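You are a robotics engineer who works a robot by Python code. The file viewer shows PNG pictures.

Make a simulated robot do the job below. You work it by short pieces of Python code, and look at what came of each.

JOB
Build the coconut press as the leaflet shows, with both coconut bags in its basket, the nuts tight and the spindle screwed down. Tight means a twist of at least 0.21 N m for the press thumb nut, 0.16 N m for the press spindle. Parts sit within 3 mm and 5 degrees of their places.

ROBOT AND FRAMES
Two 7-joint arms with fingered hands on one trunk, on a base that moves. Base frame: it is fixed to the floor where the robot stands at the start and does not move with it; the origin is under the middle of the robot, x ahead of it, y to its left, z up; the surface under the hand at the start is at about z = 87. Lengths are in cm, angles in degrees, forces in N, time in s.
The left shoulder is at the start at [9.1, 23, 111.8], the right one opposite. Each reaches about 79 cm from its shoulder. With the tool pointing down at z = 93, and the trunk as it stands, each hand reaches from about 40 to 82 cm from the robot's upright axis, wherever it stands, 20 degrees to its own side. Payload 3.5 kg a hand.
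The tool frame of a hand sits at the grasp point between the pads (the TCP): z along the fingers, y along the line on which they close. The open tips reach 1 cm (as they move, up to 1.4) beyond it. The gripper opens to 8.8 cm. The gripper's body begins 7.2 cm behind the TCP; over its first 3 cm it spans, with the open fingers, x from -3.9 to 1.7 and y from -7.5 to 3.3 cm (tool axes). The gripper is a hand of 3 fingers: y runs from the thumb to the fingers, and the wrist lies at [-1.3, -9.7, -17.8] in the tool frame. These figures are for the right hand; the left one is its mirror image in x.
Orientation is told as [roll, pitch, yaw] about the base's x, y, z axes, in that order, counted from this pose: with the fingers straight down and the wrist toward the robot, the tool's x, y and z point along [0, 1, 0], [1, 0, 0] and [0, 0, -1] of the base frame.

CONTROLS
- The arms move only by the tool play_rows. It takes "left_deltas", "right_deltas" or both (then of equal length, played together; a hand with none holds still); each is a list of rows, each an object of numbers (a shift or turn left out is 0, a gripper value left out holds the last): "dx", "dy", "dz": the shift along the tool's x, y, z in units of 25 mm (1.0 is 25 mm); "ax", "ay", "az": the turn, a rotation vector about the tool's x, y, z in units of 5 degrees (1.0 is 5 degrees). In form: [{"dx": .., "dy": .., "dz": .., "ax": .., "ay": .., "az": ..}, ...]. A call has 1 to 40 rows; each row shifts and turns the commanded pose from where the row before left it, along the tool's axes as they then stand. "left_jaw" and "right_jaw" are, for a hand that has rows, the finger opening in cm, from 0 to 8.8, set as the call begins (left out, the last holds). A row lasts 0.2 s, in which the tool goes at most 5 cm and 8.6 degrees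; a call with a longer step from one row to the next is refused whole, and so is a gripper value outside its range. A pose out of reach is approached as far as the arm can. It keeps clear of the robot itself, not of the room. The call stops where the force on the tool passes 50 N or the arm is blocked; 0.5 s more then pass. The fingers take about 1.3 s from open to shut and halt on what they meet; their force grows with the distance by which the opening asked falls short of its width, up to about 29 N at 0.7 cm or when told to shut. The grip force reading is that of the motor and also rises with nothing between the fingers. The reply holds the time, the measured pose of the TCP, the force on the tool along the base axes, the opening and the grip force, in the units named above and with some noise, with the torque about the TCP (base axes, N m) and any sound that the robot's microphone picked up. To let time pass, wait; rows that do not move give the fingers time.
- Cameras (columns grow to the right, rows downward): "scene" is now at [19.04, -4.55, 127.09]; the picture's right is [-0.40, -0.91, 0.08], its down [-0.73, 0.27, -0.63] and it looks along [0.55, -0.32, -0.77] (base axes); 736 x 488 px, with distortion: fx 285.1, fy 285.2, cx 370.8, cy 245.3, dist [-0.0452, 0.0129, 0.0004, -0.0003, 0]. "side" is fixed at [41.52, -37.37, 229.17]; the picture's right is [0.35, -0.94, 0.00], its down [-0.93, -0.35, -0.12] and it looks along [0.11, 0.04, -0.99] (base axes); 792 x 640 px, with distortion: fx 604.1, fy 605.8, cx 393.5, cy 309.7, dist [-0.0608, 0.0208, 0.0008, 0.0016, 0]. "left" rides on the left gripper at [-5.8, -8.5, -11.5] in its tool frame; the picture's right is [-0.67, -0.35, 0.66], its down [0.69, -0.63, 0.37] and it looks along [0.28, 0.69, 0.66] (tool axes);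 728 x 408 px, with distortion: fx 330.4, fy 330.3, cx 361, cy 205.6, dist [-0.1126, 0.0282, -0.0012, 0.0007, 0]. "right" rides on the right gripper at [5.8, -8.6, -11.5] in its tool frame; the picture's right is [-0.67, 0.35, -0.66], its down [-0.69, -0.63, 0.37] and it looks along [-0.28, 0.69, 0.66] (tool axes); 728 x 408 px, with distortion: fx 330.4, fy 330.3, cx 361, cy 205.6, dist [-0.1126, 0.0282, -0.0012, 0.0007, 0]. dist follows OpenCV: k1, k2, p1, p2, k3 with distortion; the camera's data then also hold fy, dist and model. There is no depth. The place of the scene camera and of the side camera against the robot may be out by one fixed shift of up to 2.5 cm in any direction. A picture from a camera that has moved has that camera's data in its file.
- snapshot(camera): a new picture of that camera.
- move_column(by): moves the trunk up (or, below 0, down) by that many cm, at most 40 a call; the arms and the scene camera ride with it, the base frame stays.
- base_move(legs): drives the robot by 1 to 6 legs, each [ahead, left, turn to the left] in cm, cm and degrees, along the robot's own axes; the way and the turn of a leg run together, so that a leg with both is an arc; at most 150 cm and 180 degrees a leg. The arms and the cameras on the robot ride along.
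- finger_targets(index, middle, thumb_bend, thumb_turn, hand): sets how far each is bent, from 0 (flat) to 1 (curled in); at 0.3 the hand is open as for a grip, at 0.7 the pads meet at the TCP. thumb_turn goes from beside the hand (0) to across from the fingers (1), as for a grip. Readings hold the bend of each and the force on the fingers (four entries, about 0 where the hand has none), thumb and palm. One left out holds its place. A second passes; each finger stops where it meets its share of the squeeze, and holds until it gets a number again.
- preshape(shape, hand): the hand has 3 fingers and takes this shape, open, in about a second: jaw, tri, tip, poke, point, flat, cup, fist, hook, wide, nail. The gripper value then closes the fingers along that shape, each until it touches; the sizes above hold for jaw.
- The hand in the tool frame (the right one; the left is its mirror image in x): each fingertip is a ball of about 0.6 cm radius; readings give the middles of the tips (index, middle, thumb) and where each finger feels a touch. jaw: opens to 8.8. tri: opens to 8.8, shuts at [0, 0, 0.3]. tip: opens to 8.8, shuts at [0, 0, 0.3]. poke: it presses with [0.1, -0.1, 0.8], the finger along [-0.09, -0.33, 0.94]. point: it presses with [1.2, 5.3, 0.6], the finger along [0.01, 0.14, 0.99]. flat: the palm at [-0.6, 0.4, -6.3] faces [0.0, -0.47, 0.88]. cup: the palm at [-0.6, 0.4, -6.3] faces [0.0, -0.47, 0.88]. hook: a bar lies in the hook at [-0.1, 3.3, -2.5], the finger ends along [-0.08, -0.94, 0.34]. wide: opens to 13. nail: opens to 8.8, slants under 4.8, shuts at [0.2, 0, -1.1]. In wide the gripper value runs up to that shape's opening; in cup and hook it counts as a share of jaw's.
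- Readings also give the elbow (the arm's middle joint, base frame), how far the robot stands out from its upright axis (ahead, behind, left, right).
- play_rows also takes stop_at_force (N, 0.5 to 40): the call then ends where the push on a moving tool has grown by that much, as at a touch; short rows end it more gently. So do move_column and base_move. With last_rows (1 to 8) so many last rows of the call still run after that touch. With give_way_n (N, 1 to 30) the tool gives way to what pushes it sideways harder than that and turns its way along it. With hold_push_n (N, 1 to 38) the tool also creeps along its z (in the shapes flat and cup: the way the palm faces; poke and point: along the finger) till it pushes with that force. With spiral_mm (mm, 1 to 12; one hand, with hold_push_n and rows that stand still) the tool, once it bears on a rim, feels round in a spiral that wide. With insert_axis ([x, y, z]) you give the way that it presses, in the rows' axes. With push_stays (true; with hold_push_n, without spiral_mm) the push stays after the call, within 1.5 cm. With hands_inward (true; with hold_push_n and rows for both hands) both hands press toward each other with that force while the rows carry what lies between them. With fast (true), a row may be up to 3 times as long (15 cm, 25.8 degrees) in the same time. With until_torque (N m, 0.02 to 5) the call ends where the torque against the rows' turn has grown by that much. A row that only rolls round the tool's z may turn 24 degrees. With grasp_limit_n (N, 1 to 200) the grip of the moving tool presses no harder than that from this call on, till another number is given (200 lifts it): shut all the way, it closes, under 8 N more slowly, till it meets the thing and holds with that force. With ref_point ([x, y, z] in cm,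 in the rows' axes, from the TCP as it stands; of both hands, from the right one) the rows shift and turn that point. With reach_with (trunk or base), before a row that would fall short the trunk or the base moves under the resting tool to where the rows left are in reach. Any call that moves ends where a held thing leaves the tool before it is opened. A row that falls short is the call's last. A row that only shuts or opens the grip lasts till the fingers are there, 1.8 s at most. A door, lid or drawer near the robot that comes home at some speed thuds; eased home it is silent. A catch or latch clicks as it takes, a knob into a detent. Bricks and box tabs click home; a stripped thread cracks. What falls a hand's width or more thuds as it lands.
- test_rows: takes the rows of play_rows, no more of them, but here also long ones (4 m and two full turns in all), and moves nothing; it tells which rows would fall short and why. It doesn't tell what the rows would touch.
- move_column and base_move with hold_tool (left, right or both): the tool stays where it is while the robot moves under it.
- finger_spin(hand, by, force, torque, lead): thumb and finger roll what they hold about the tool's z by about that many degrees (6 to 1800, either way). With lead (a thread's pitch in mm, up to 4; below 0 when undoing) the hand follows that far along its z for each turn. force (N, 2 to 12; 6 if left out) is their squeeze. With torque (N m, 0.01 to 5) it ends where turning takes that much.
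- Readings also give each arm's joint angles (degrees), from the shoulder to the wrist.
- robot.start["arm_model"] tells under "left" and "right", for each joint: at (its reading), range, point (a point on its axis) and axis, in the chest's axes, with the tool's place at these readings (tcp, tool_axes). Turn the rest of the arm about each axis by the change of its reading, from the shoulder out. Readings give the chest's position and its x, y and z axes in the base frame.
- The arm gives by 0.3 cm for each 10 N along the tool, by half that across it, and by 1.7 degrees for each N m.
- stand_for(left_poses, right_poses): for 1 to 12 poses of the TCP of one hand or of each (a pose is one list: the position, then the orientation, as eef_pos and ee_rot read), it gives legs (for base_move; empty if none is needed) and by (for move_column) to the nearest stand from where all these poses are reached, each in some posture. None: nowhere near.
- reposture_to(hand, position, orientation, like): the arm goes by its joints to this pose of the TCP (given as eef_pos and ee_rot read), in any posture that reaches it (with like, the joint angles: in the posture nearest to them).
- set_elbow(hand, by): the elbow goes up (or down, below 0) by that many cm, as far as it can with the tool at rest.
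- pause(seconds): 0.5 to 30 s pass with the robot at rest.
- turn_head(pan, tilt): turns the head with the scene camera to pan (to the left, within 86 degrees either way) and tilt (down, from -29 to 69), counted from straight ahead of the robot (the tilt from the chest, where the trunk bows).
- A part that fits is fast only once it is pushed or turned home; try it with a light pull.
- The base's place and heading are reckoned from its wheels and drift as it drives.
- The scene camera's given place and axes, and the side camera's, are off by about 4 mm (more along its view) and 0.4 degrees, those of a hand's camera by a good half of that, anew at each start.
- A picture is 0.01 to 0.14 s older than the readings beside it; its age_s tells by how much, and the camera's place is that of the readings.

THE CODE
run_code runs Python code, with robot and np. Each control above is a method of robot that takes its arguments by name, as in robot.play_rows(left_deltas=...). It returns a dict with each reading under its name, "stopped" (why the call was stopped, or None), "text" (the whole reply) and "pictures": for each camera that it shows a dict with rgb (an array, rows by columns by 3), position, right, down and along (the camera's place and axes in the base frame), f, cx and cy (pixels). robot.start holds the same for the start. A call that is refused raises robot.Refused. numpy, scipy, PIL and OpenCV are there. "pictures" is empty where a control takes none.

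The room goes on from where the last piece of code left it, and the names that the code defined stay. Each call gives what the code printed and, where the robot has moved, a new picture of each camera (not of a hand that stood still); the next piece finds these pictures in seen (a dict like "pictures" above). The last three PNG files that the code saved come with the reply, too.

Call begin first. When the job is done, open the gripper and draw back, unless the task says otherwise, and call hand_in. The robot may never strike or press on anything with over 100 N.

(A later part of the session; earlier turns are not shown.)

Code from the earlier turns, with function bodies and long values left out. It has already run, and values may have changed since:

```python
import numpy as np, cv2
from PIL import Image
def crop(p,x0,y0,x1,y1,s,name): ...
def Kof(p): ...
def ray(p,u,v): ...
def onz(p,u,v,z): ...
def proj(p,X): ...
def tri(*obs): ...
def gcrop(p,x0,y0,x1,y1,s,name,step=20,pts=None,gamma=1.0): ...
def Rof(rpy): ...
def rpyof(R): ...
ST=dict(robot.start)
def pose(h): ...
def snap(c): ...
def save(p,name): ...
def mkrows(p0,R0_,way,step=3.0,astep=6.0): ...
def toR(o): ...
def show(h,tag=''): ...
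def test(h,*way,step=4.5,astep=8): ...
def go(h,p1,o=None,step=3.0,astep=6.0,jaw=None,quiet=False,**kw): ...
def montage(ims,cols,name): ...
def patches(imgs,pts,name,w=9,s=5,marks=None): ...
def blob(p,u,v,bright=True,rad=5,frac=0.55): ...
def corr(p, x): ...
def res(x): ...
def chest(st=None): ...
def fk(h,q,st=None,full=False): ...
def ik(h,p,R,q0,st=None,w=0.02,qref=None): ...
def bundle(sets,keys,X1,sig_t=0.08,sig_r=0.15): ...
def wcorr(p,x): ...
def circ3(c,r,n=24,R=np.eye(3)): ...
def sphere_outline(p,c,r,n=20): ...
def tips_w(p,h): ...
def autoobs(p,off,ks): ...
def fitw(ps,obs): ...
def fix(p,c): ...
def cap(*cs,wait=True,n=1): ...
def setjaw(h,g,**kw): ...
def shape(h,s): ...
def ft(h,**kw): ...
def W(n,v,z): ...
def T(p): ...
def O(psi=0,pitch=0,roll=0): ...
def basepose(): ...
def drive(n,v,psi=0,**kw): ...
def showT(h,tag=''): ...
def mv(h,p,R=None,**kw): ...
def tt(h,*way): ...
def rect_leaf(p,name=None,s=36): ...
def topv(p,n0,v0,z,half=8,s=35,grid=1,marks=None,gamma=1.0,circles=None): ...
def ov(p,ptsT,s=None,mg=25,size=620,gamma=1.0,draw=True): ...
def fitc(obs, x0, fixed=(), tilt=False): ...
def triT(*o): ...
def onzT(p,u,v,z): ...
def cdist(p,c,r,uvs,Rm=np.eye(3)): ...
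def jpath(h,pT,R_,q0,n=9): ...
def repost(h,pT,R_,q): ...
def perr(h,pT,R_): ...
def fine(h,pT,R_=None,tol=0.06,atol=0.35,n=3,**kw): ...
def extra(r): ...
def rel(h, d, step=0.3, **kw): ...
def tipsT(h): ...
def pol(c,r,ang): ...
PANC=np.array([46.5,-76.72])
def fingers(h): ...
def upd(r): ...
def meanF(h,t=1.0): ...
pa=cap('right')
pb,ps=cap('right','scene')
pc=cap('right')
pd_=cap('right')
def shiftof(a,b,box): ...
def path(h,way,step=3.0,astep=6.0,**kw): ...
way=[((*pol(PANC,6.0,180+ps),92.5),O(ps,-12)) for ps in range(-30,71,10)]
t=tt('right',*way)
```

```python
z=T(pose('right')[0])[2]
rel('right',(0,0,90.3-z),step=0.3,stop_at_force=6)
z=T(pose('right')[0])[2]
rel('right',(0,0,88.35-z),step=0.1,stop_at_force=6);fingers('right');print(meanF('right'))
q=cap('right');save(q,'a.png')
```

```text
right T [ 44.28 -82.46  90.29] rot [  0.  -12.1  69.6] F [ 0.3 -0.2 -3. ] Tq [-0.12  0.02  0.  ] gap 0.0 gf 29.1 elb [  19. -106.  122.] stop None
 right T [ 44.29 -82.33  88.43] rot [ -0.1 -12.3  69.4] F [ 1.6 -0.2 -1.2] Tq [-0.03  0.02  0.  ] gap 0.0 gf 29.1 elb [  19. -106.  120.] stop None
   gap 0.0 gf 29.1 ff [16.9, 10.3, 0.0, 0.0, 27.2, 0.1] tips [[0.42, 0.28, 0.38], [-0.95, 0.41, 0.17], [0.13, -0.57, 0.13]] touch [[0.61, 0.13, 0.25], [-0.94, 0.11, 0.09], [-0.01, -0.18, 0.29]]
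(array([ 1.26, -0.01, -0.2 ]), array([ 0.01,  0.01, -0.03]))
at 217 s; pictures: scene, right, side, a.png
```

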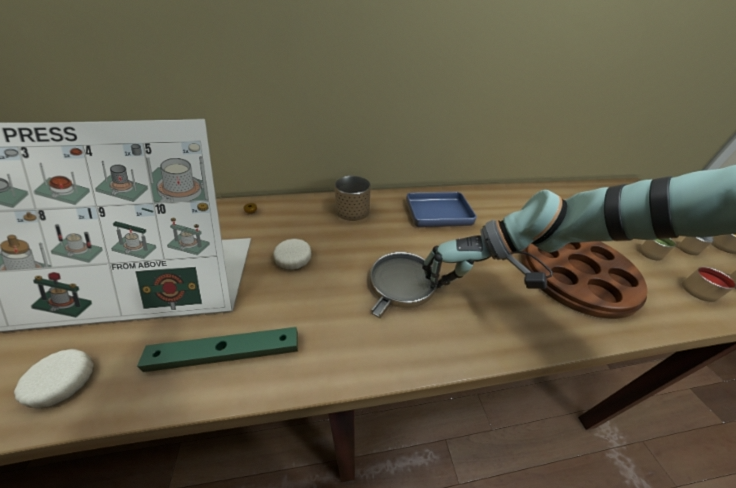

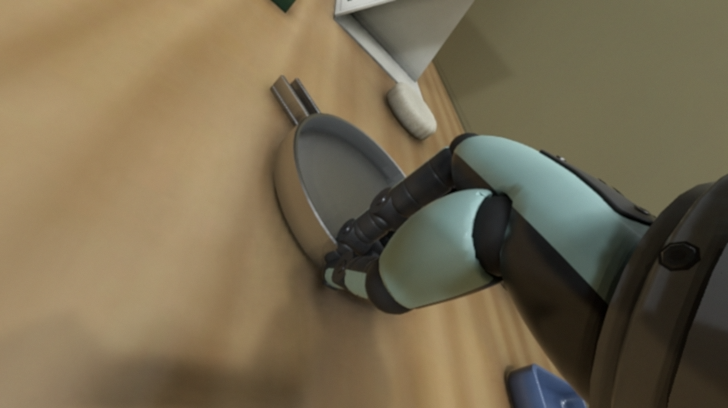

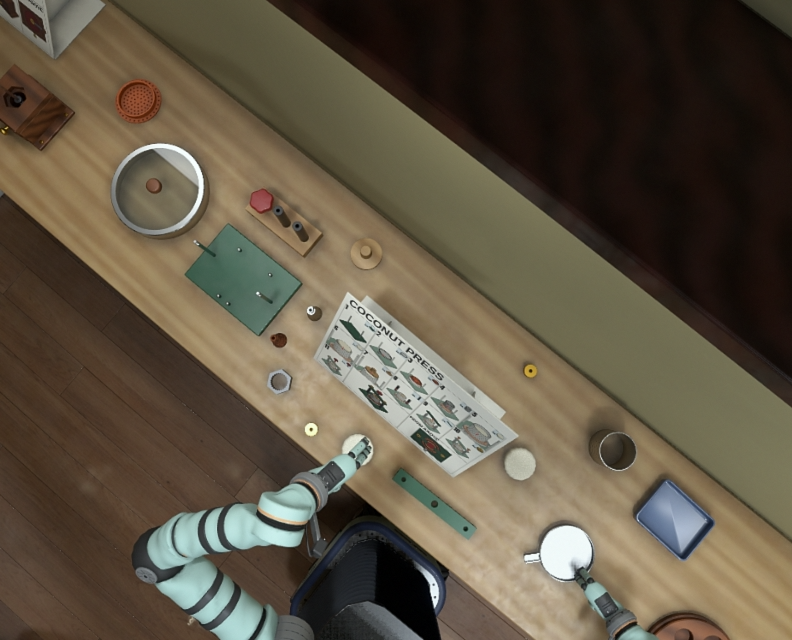

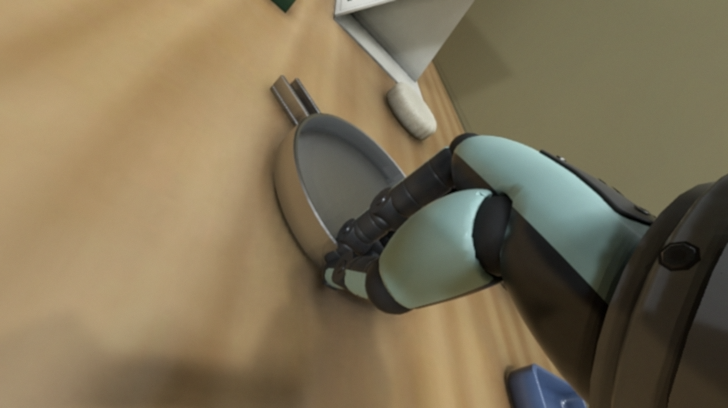

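```python
setjaw('right',1.6);fingers('right')
rel('right',(0,0,4),step=0.8)
mv('right',(44,-80,106),O(45,-10))
qb=jpath('right',(44,-78,106),O(20,0),[90,65,-55,110,100,-100,80])
```

```text
gap 1.64 gf 0.0 ff [0.0, 0.1, 0.1, 0.1, 0.1, 0.0] tips [[0.46, 1.32, 0.35], [-0.86, 1.35, 0.33], [0.09, -1.45, 0.25]] touch None
 right T [ 44.19 -82.29  92.38] rot [ -0.2 -12.3  69.5] F [-0.1  0.4 -0.1] Tq [-0.01 -0.03 -0.02] gap 1.66 gf 0.1 elb [  18. -105.  123.] stop None
 right T [ 44.06 -79.9  106.06] rot [ 0.  -9.7 44.8] F [-1.5  0.6  1.3] Tq [-0.03  0.01  0.  ] gap 1.66 gf 0.0 elb [  12. -105.  130.] stop None
[ 151.5   80.3 -137.5  111.3  -53.2   29.5  156.6] [ 88.44  71.1  -47.94 112.77 107.69 -95.37  71.39] 0.0
0.0 [ 43.86 -79.88 106.45] [ -0. -10.  45.] elb [  13. -105.  130.]
0.12 [ 45.92 -73.4  110.6 ] [  2. -26.  48.] elb [  14. -104.  129.]
0.25 [ 48.26 -69.8  114.9 ] [  4. -40.  44.] elb [  16. -104.  127.]
0.38 [ 50.81 -69.05 117.88] [  9. -49.  33.] elb [  18. -104.  126.]
0.5 [ 52.94 -70.36 118.43] [ 14. -49.  18.] elb [  19. -104.  124.]
0.62 [ 53.75 -72.57 116.43] [ 14. -42.   8.] elb [  20. -104.  122.]
0.75 [ 52.49 -74.72 112.75] [  9. -30.   6.] elb [  21. -105.  120.]
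0.88 [ 49.02 -76.44 108.84] [  4. -15.  10.] elb [  21. -105.  117.]
1.0 [ 44. -78. 106.] [-0.  0. 20.] elb [  21. -106.  115.]
at 222 s; pictures: scene, right, side
```

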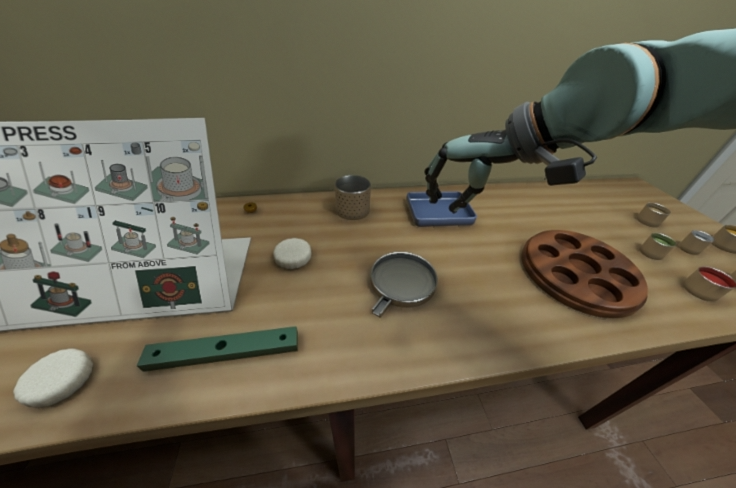

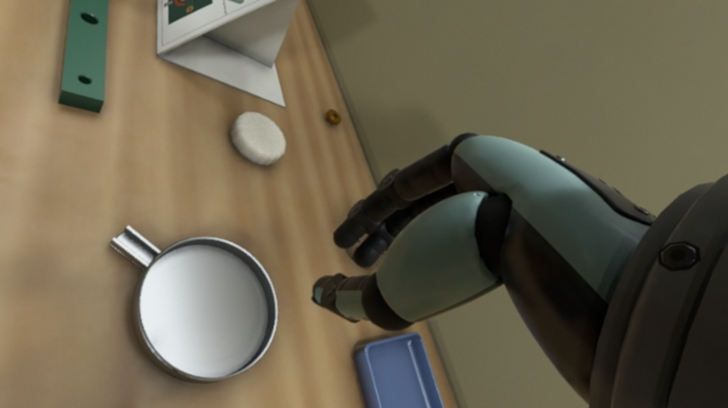

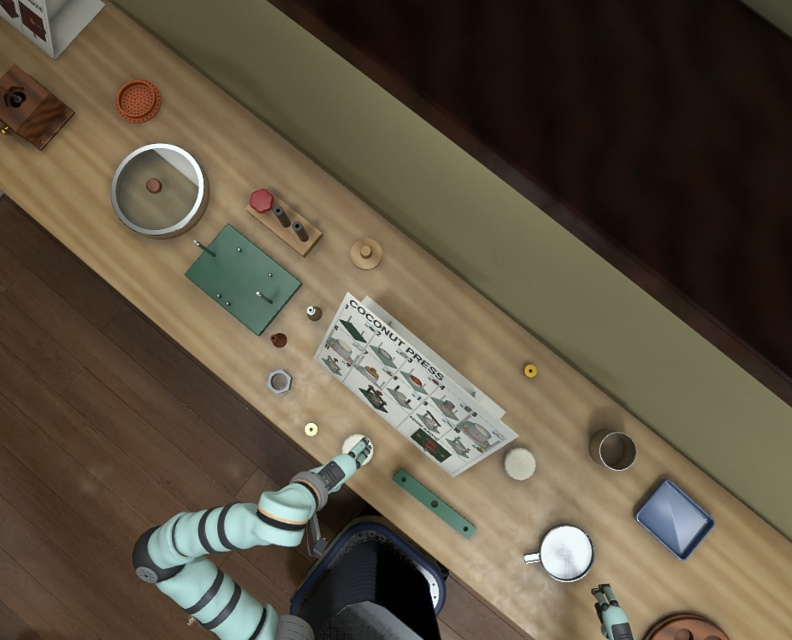

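```python
repost('right',(44,-78,106),O(20,0),qb)
fine('right',(42,-79,97),O(5,0))
p=cap('right');print(ST['right_joint angles'])
Image.fromarray(topv(p,45,-75.5,88.6,half=9,s=50,circles=[(*PANC,6.05)])).save('a.png')
```

```text
right T [ 44.02 -77.9  105.87] rot [ 0.1  0.1 20. ] F [-0.6 -0.1 -0.2] Tq [-0.02  0.05  0.02] gap 1.66 gf 0.1 elb [  21. -106.  115.] stop None
[88.0, 70.6, -47.1, 113.1, 107.9, -96.6, 72.4]
 right T [ 42.07 -79.06  96.99] rot [ 0.3 -0.1  5.3] F [-0.5 -0.6  0.5] Tq [-0.03  0.01  0.03] gap 1.66 gf 0.1 elb [  20. -107.  112.] stop None
[79.7, 72.0, -54.2, 124.5, 91.1, -95.6, 95.3]
at 229 s; pictures: scene, right, side, a.png
```

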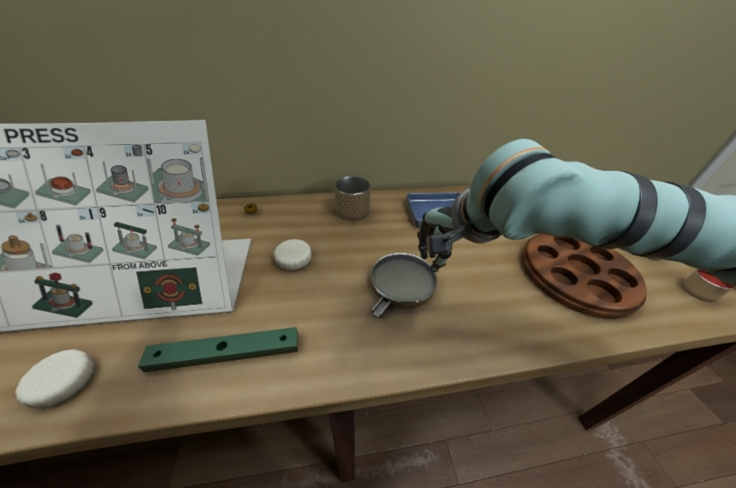

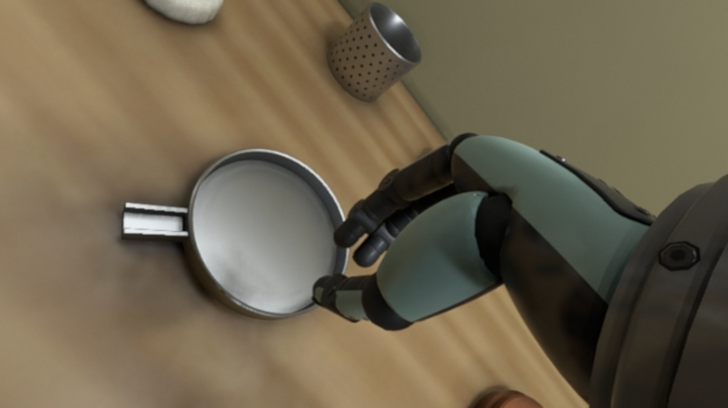

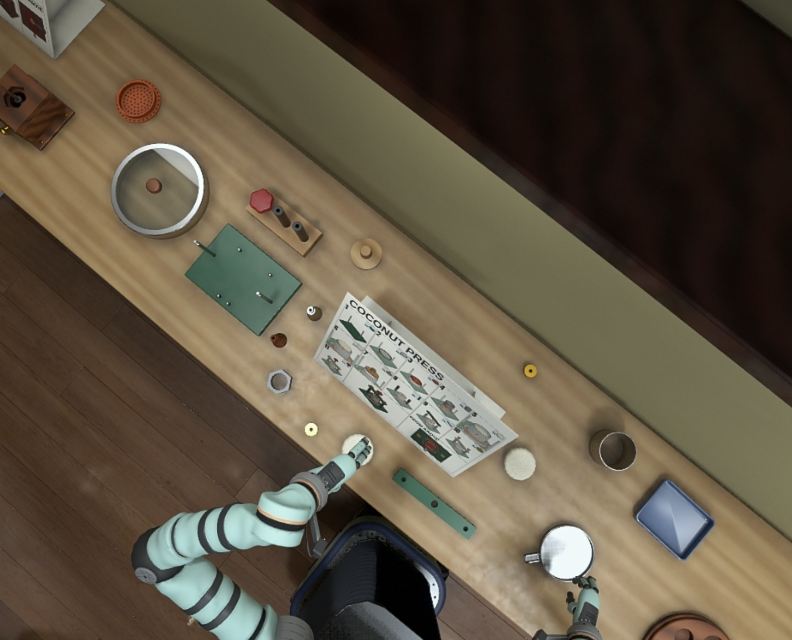

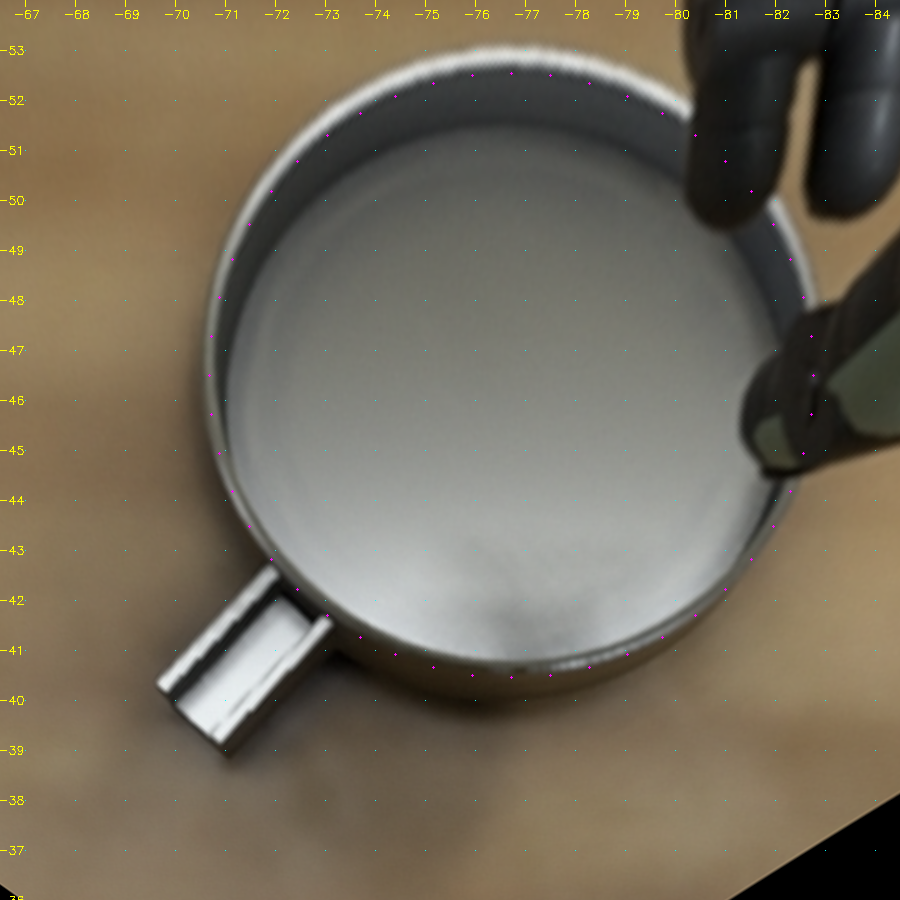

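```python
PANC=np.array([46.65,-76.75]);psi=137.5+36-180
g=pol(PANC,6.0,180+psi)
fine('right',(*g,91),O(psi,-12),jaw=1.5)
fine('right',(*g,88.38),O(psi,-12),step=0.3,stop_at_force=3,n=1)
setjaw('right',0);fingers('right')
PA=cap('right')
p,R=pose('right');pT=T(p)
path('right',[(pT+[0,0,1.5],O(psi,-15)),(pT+[0,0,4],O(psi,-21))],step=0.4,astep=1.5);fingers('right');print(ST['right_joint angles'])
upd(robot.pause(seconds=4));PB,ps=cap('right','scene')
montage([gcrop(q,230,90,430,340,3,None) for q in [PA,PB]]+[ov(ps,circ3((*PANC,92),9),draw=False,size=700)],3,'a.png')
```

```text
right T [ 40.88 -76.09  90.96] rot [  0.  -12.1  -6.3] F [0.3 0.4 1.2] Tq [0.01 0.   0.02] gap 1.61 gf 0.0 elb [  22. -104.  107.] stop None
 right T [ 40.68 -76.22  88.32] rot [  0.  -11.9  -6.7] F [0.2 1.  1.1] Tq [ 0.03  0.02 -0.02] gap 1.61 gf 0.0 elb [  22. -104.  105.] stop None
   gap 0.0 gf 28.8 ff [17.3, 9.7, 0.0, 0.0, 26.4, 0.0] tips [[0.44, 0.41, 0.32], [-0.7, 0.62, 0.29], [-0.07, -0.36, 0.16]] touch [[0.52, 0.1, 0.21], [-0.71, 0.27, 0.23], [-0.04, -0.12, 0.18]]
 right T [ 40.62 -76.08  92.31] rot [  0.  -21.1  -6.2] F [-0.4 -0.3 -2.3] Tq [0.   0.15 0.02] gap 0.0 gf 29.0 elb [  22. -104.  106.] stop None
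   gap 0.0 gf 29.0 ff [22.9, 11.3, 0.1, 0.0, 32.2, 0.0] tips [[0.53, 0.5, 0.26], [-1.2, 0.61, 0.28], [0.0, -0.21, 0.08]] touch [[0.62, 0.34, 0.12], [-1.15, 0.34, 0.1], [-0.03, -0.03, 0.27]]
[73.2, 61.4, -65.4, 137.8, 61.1, -118.0, 132.9]
at 244 s; pictures: scene, right, side
```

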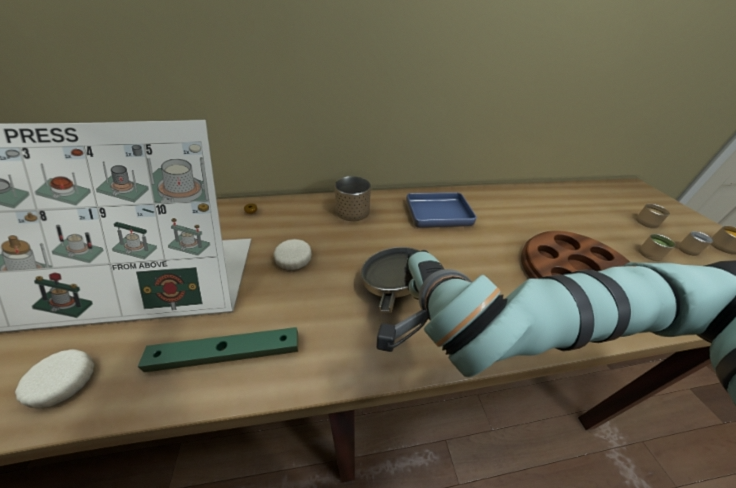

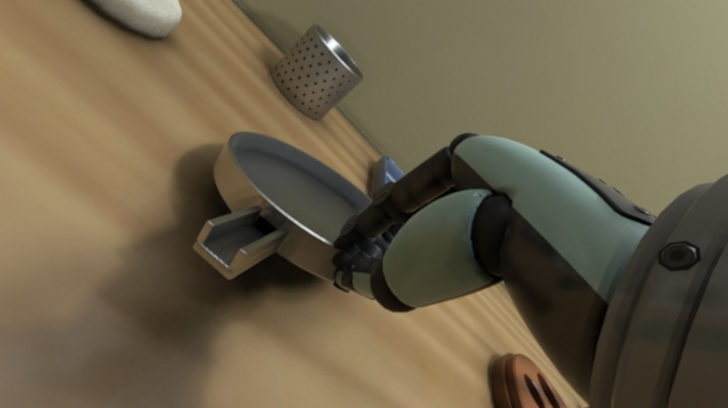

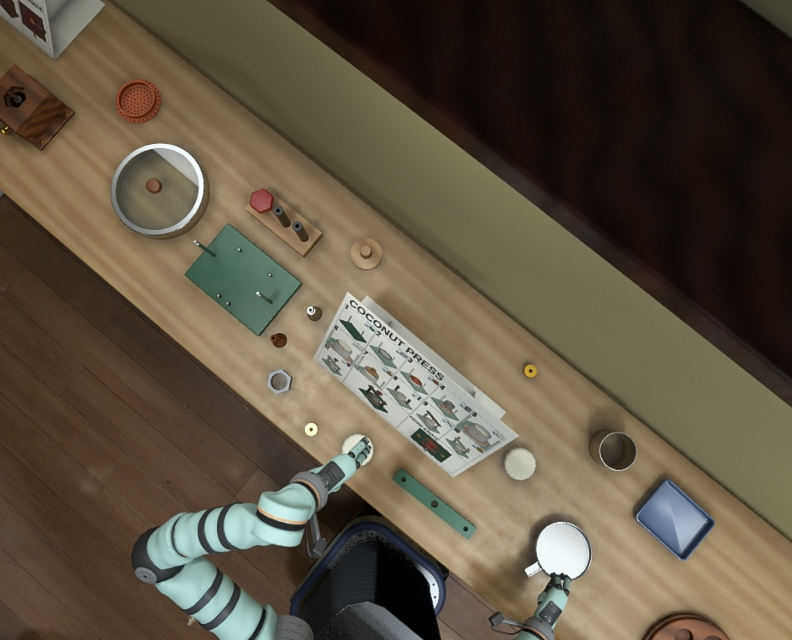

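```python
upd(robot.pause(seconds=3));PC,ps,pd_=cap('right','scene','side');fingers('right')
montage([gcrop(q,180,100,430,330,2.6,None) for q in [PA,PB,PC]]+[ov(ps,circ3((*PANC,92),9),draw=False,size=600)],2,'pan2.png')
print(shiftof(PB,PC,(190,120,330,290)))
```

```text
gap 0.0 gf 28.6 ff [28.9, 1.1, 0.0, 0.1, 31.0, 0.0] tips [[0.31, 0.35, 0.35], [-0.78, -0.43, -0.17], [0.94, -0.08, 0.06]] touch [[0.59, 0.41, 0.17], [-0.52, -0.67, -0.23], [0.62, 0.07, 0.35]]
(array([26.98, 24.99], dtype=float32), 0.611)
at 247 s; pictures: scene, side, pan2.png
```

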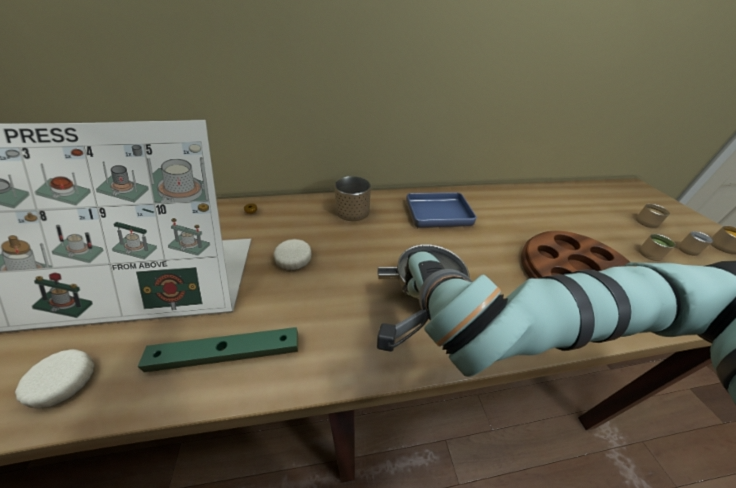

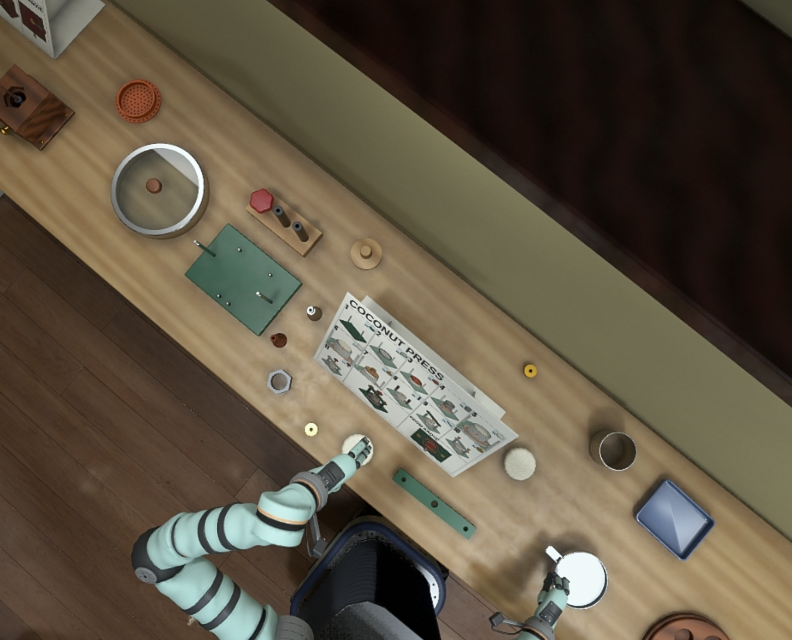

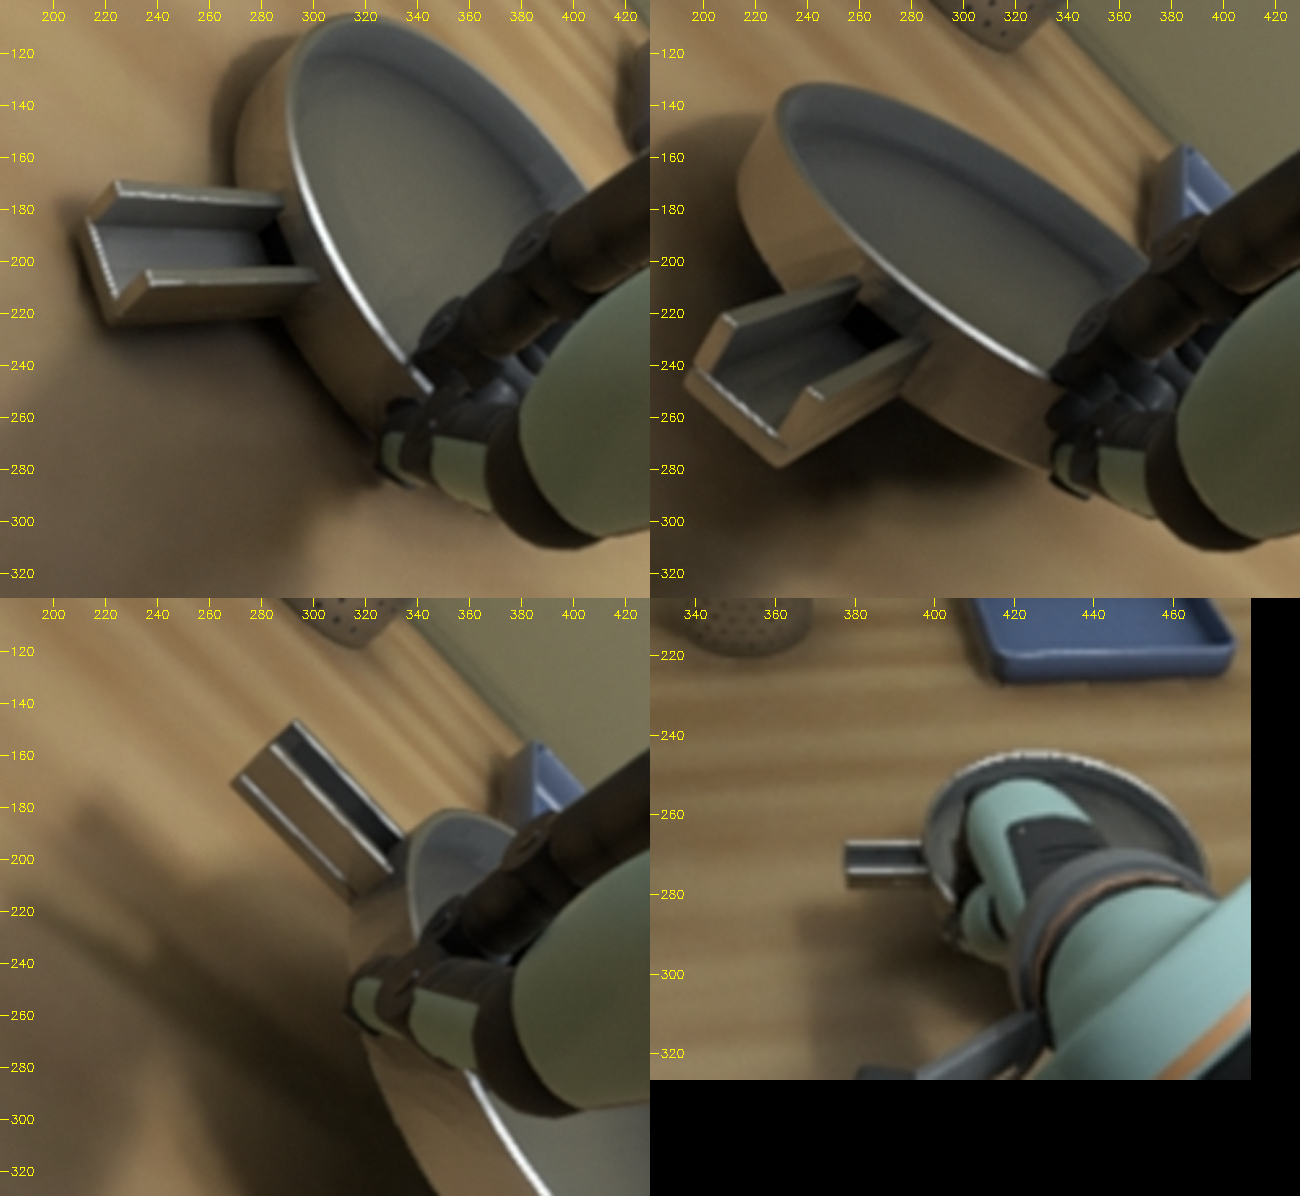

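```python
p,R=pose('right');pT=T(p)
path('right',[([pT[0],pT[1],90.0],O(psi,-14))],step=0.4,astep=1.5,stop_at_force=7);fingers('right')
z=T(pose('right')[0])[2]
rel('right',(0,0,88.35-z),step=0.12,stop_at_force=6);fingers('right');print(meanF('right'))
```

```text
right T [ 40.82 -76.12  90.17] rot [  0.1 -14.4  -6.6] F [ 0.2  1.1 -2.2] Tq [0.1  0.08 0.  ] gap 0.0 gf 29.4 elb [  22. -104.  106.] stop None
   gap 0.0 gf 29.4 ff [30.3, 3.5, 0.1, 0.0, 34.5, 0.1] tips [[0.42, 0.48, 0.26], [-0.82, -0.11, 0.05], [0.85, 0.01, 0.11]] touch [[0.61, 0.51, 0.12], [-0.61, -0.42, -0.07], [0.56, 0.1, 0.4]]
 right T [ 40.73 -76.12  88.41] rot [ -0.2 -14.6  -6.6] F [-1.2  1.2  0.1] Tq [-0.06 -0.04 -0.03] gap 0.0 gf 28.8 elb [  22. -104.  104.] stop None
   gap 0.0 gf 28.8 ff [27.8, 4.2, 0.0, 0.0, 32.7, 0.0] tips [[0.44, 0.62, 0.32], [-0.82, 0.2, 0.2], [0.73, 0.05, 0.02]] touch [[0.63, 0.52, 0.64], [-0.61, -0.11, 0.03], [0.54, 0.26, 0.17]]
(array([-0.25,  0.13, -0.7 ]), array([-0.12, -0.07, -0.05]))
at 253 s; pictures: scene, right, side
```

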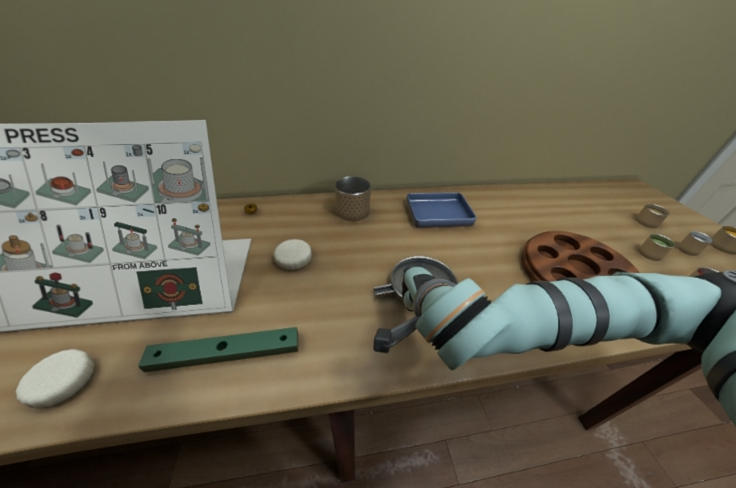

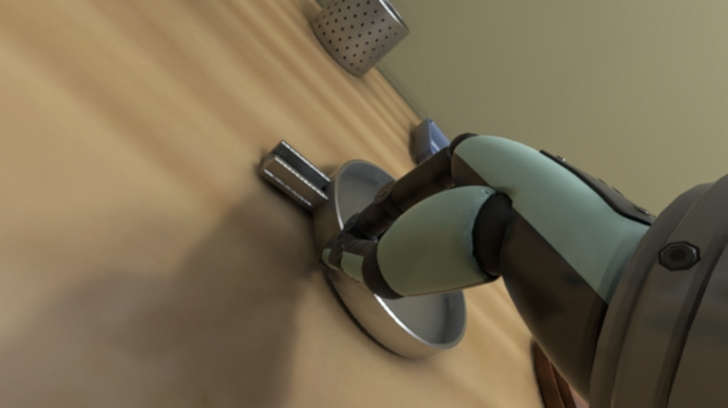

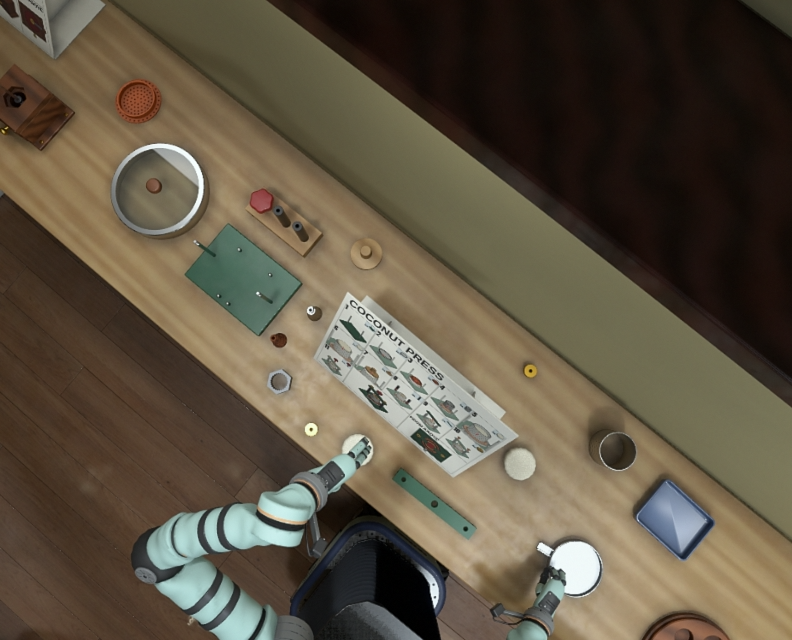

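```python
setjaw('right',2.0);fingers('right')
rel('right',(0,0,4),step=0.6)
fine('right',(42,-82,98),O(5,0))
p=cap('right');print(ST['right_joint angles'])
Image.fromarray(topv(p,44,-79,88.8,half=10,s=45)).save('pan3.png')
```

```text
gap 2.09 gf 0.0 ff [0.0, 0.0, 0.1, 0.0, 0.9, 0.0] tips [[0.47, 1.55, 0.33], [-0.86, 1.45, 0.25], [0.03, -1.58, 0.16]] touch [None, None, [0.33, -1.86, 0.99]]
 right T [ 40.66 -76.09  92.31] rot [ -0.1 -14.5  -6.6] F [-0.4  0.1  0. ] Tq [ 0.01 -0.01  0.02] gap 2.15 gf 0.1 elb [  22. -104.  107.] stop None
 right T [ 41.93 -81.96  98.05] rot [-0.2 -0.1  5.1] F [ 0.1 -0.3  0.2] Tq [ 0.01 -0.02  0.  ] gap 2.15 gf 0.0 elb [  17. -109.  113.] stop None
[78.6, 77.8, -52.1, 124.8, 93.5, -92.4, 89.7]
at 260 s; pictures: scene, right, side, pan3.png
```

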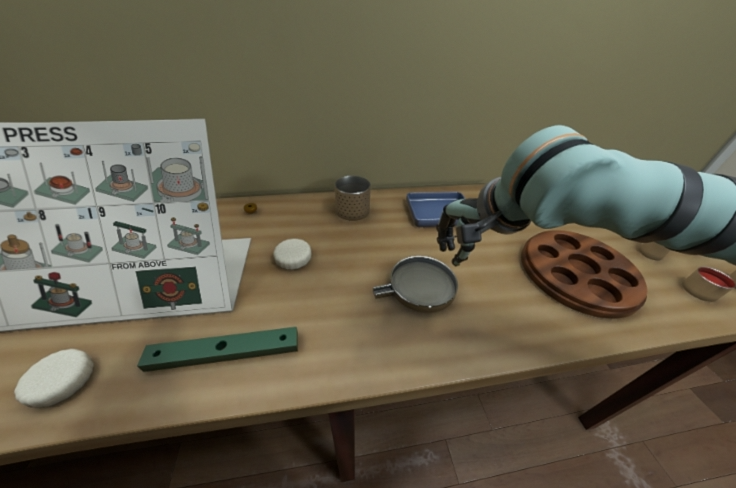

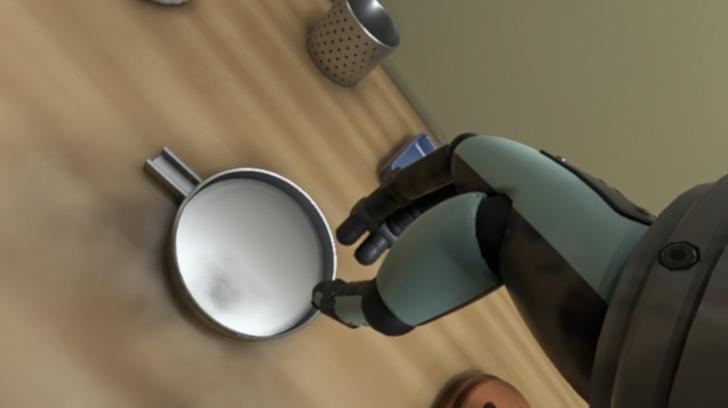

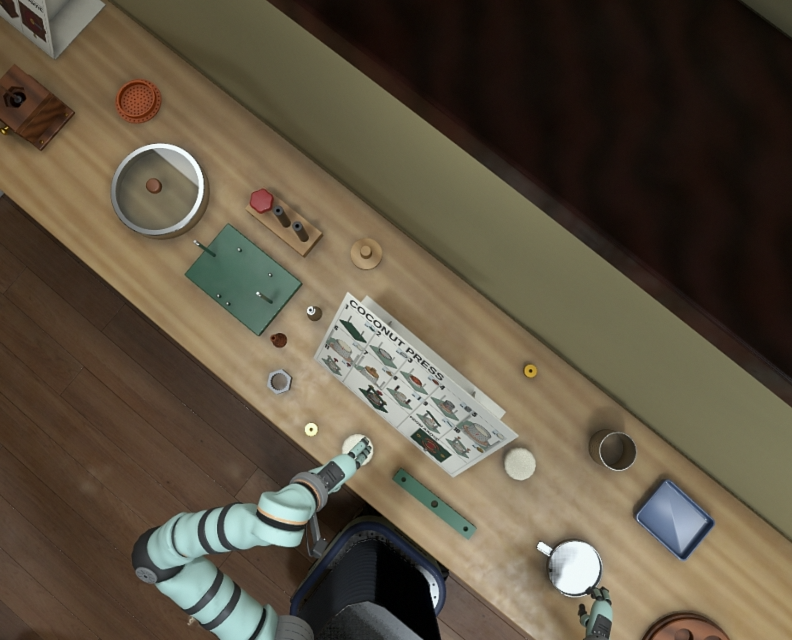

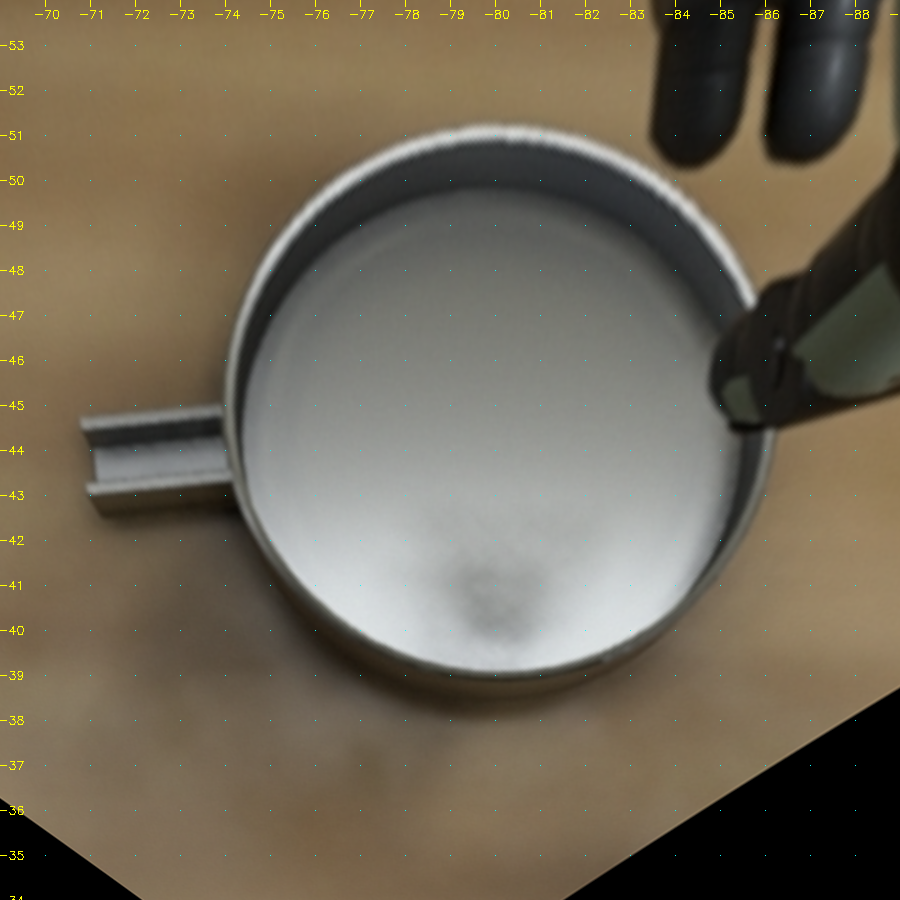

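```python
PANC=np.array([45.0,-80.12])
shape('right','wide')
fine('right',(*PANC,92),O(-15))
for g in (8.0,8.6,9.2,9.8,10.4,11,8.6):
    setjaw('right',g);print(g,end='');fingers('right')
print(ST['right_joint angles'])
```

```text
right T [ 45.13 -80.17  91.92] rot [ -0.2  -0.3 -15.1] F [-0.2 -0.2  0.3] Tq [ 0.01  0.   -0.03] gap 12.94 gf 0.1 elb [  22. -105.  110.] stop None
8.0   gap 7.99 gf 0.0 ff [0.0, 0.0, 0.1, 0.0, 0.1, 0.0] tips [[0.46, 4.6, 0.3], [-0.89, 4.6, 0.29], [0.01, -4.56, 0.14]] touch None
8.6   gap 8.27 gf 0.0 ff [0.0, 0.1, 0.1, 0.0, 0.0, 0.0] tips [[0.46, 4.92, 0.19], [-0.87, 4.85, 0.31], [0.0, -4.99, 0.06]] touch None
9.2   gap 9.0 gf 0.1 ff [0.0, 0.0, 0.0, 0.1, 0.1, 0.0] tips [[0.5, 5.19, 0.14], [-0.89, 5.16, 0.21], [-0.04, -5.19, 0.01]] touch None
9.8   gap 9.66 gf 0.0 ff [0.0, 0.0, 0.0, 0.0, 0.0, 0.1] tips [[0.5, 5.57, -0.04], [-0.89, 5.47, 0.01], [0.11, -5.55, -0.14]] touch None
10.4   gap 10.31 gf 0.2 ff [0.0, 0.0, 0.1, 0.0, 0.0, 0.0] tips [[0.45, 5.83, -0.23], [-0.9, 5.82, -0.1], [0.07, -5.79, -0.27]] touch None
11   gap 10.97 gf 0.1 ff [0.0, 0.0, 0.0, 0.1, 0.0, 0.0] tips [[0.5, 5.91, -0.35], [-0.94, 6.14, -0.27], [-0.11, -6.09, -0.44]] touch None
8.6   gap 8.26 gf 0.1 ff [0.0, 0.0, 0.0, 0.0, 0.0, 0.1] tips [[0.4, 4.65, 0.32], [-0.84, 4.79, 0.39], [-0.06, -4.49, 0.29]] touch None
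[80.6, 64.9, -63.1, 118.2, 85.2, -106.1, 119.3]
at 270 s; pictures: scene, right, side
```

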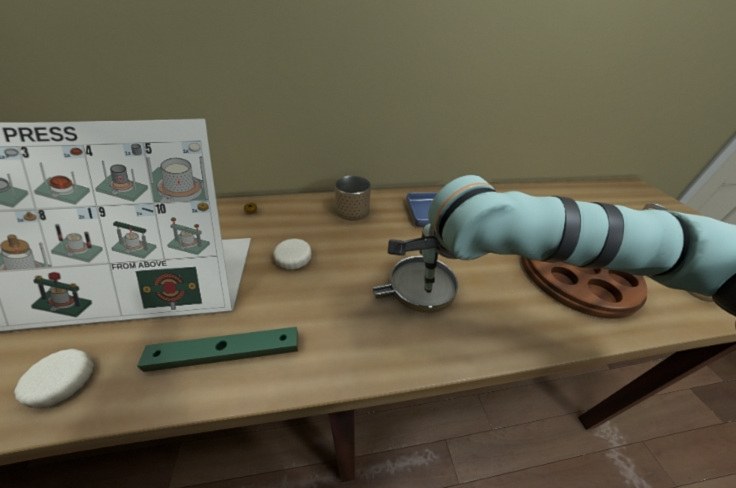

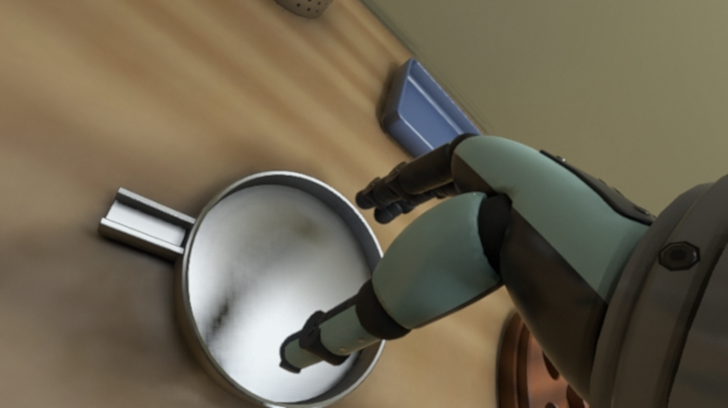

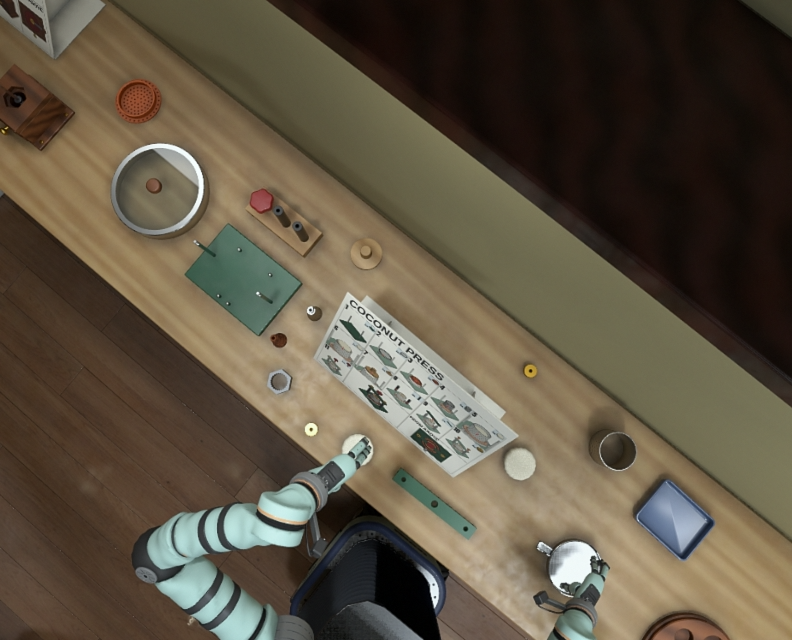

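```python
fine('right',(*PANC,88.6),O(-15),step=0.4,stop_at_force=3,n=1)
setjaw('right',9.2);fingers('right')
rel('right',(0,0,-0.8),step=0.08,stop_at_force=2.5);fingers('right')
for g in (10,10.6,11.2):
    setjaw('right',g);upd(robot.pause(seconds=0.5));print(g,end='');fingers('right')
showT('right')
```

```text
right T [ 45.05 -80.3   88.41] rot [  0.1   0.  -15.1] F [0.4 1.5 0.6] Tq [0.03 0.02 0.  ] gap 8.71 gf 0.1 elb [  22. -105.  108.] stop None
   gap 8.88 gf 0.1 ff [0.0, 0.3, 0.0, 0.0, 0.8, 0.1] tips [[0.53, 4.8, 0.27], [-0.93, 5.2, 0.17], [-0.04, -5.05, 0.08]] touch [None, None, [0.39, -5.78, 0.53]]
  >> stopped in row 6 (right hand): the force on the tool changed by as much as was asked; the commanded pose now lies on the row's line, as far along as the tool got
 right T [ 45.06 -80.21  88.53] rot [  0.1  -0.4 -15.2] F [0.9 0.2 5.3] Tq [ 0.01 -0.16 -0.07] gap 3.08 gf 29.0 elb [  22. -105.  108.] stop stopped in row 6 (right hand): the force on the tool changed by as much as was asked; the commanded pose now lies on the row's line, as far along as the tool got
   gap 3.08 gf 29.0 ff [4.9, 0.1, 0.0, 0.0, 0.0, 0.1] tips [[0.37, 2.63, 0.54], [-0.83, 3.66, 0.4], [0.23, -2.33, 0.34]] touch [[0.7, 2.87, 1.27], None, None]
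10   gap 10.4 gf 17.3 ff [0.1, 0.0, 0.1, 0.0, 0.0, 0.0] tips [[0.48, 5.07, 0.1], [-0.95, 5.21, 0.21], [0.03, -4.96, 0.0]] touch None
10.6   gap 10.83 gf 7.3 ff [2.5, 5.2, 0.1, 0.0, 7.3, 0.1] tips [[0.5, 5.52, -0.26], [-0.96, 5.36, -0.13], [-0.02, -5.15, -0.07]] touch [[0.35, 6.09, -0.24], [-0.97, 6.03, -0.16], [0.3, -5.77, -0.28]]
11.2   gap 10.83 gf 7.4 ff [0.1, 2.0, 0.0, 0.0, 2.0, 0.0] tips [[0.47, 5.58, -0.19], [-0.9, 5.47, -0.18], [-0.05, -4.95, -0.02]] touch [None, [-1.18, 6.17, -0.04], [0.3, -5.63, -0.22]]
 right T [ 44.87 -80.34  88.42] rot [  0.1  -0.4 -15.1] F [0.8 0.2 0.6] Tq [0.03 0.09 0.04] gap 10.83 gf 7.4 elb [  22. -105.  108.] stop None
at 281 s; pictures: scene, right, side
```

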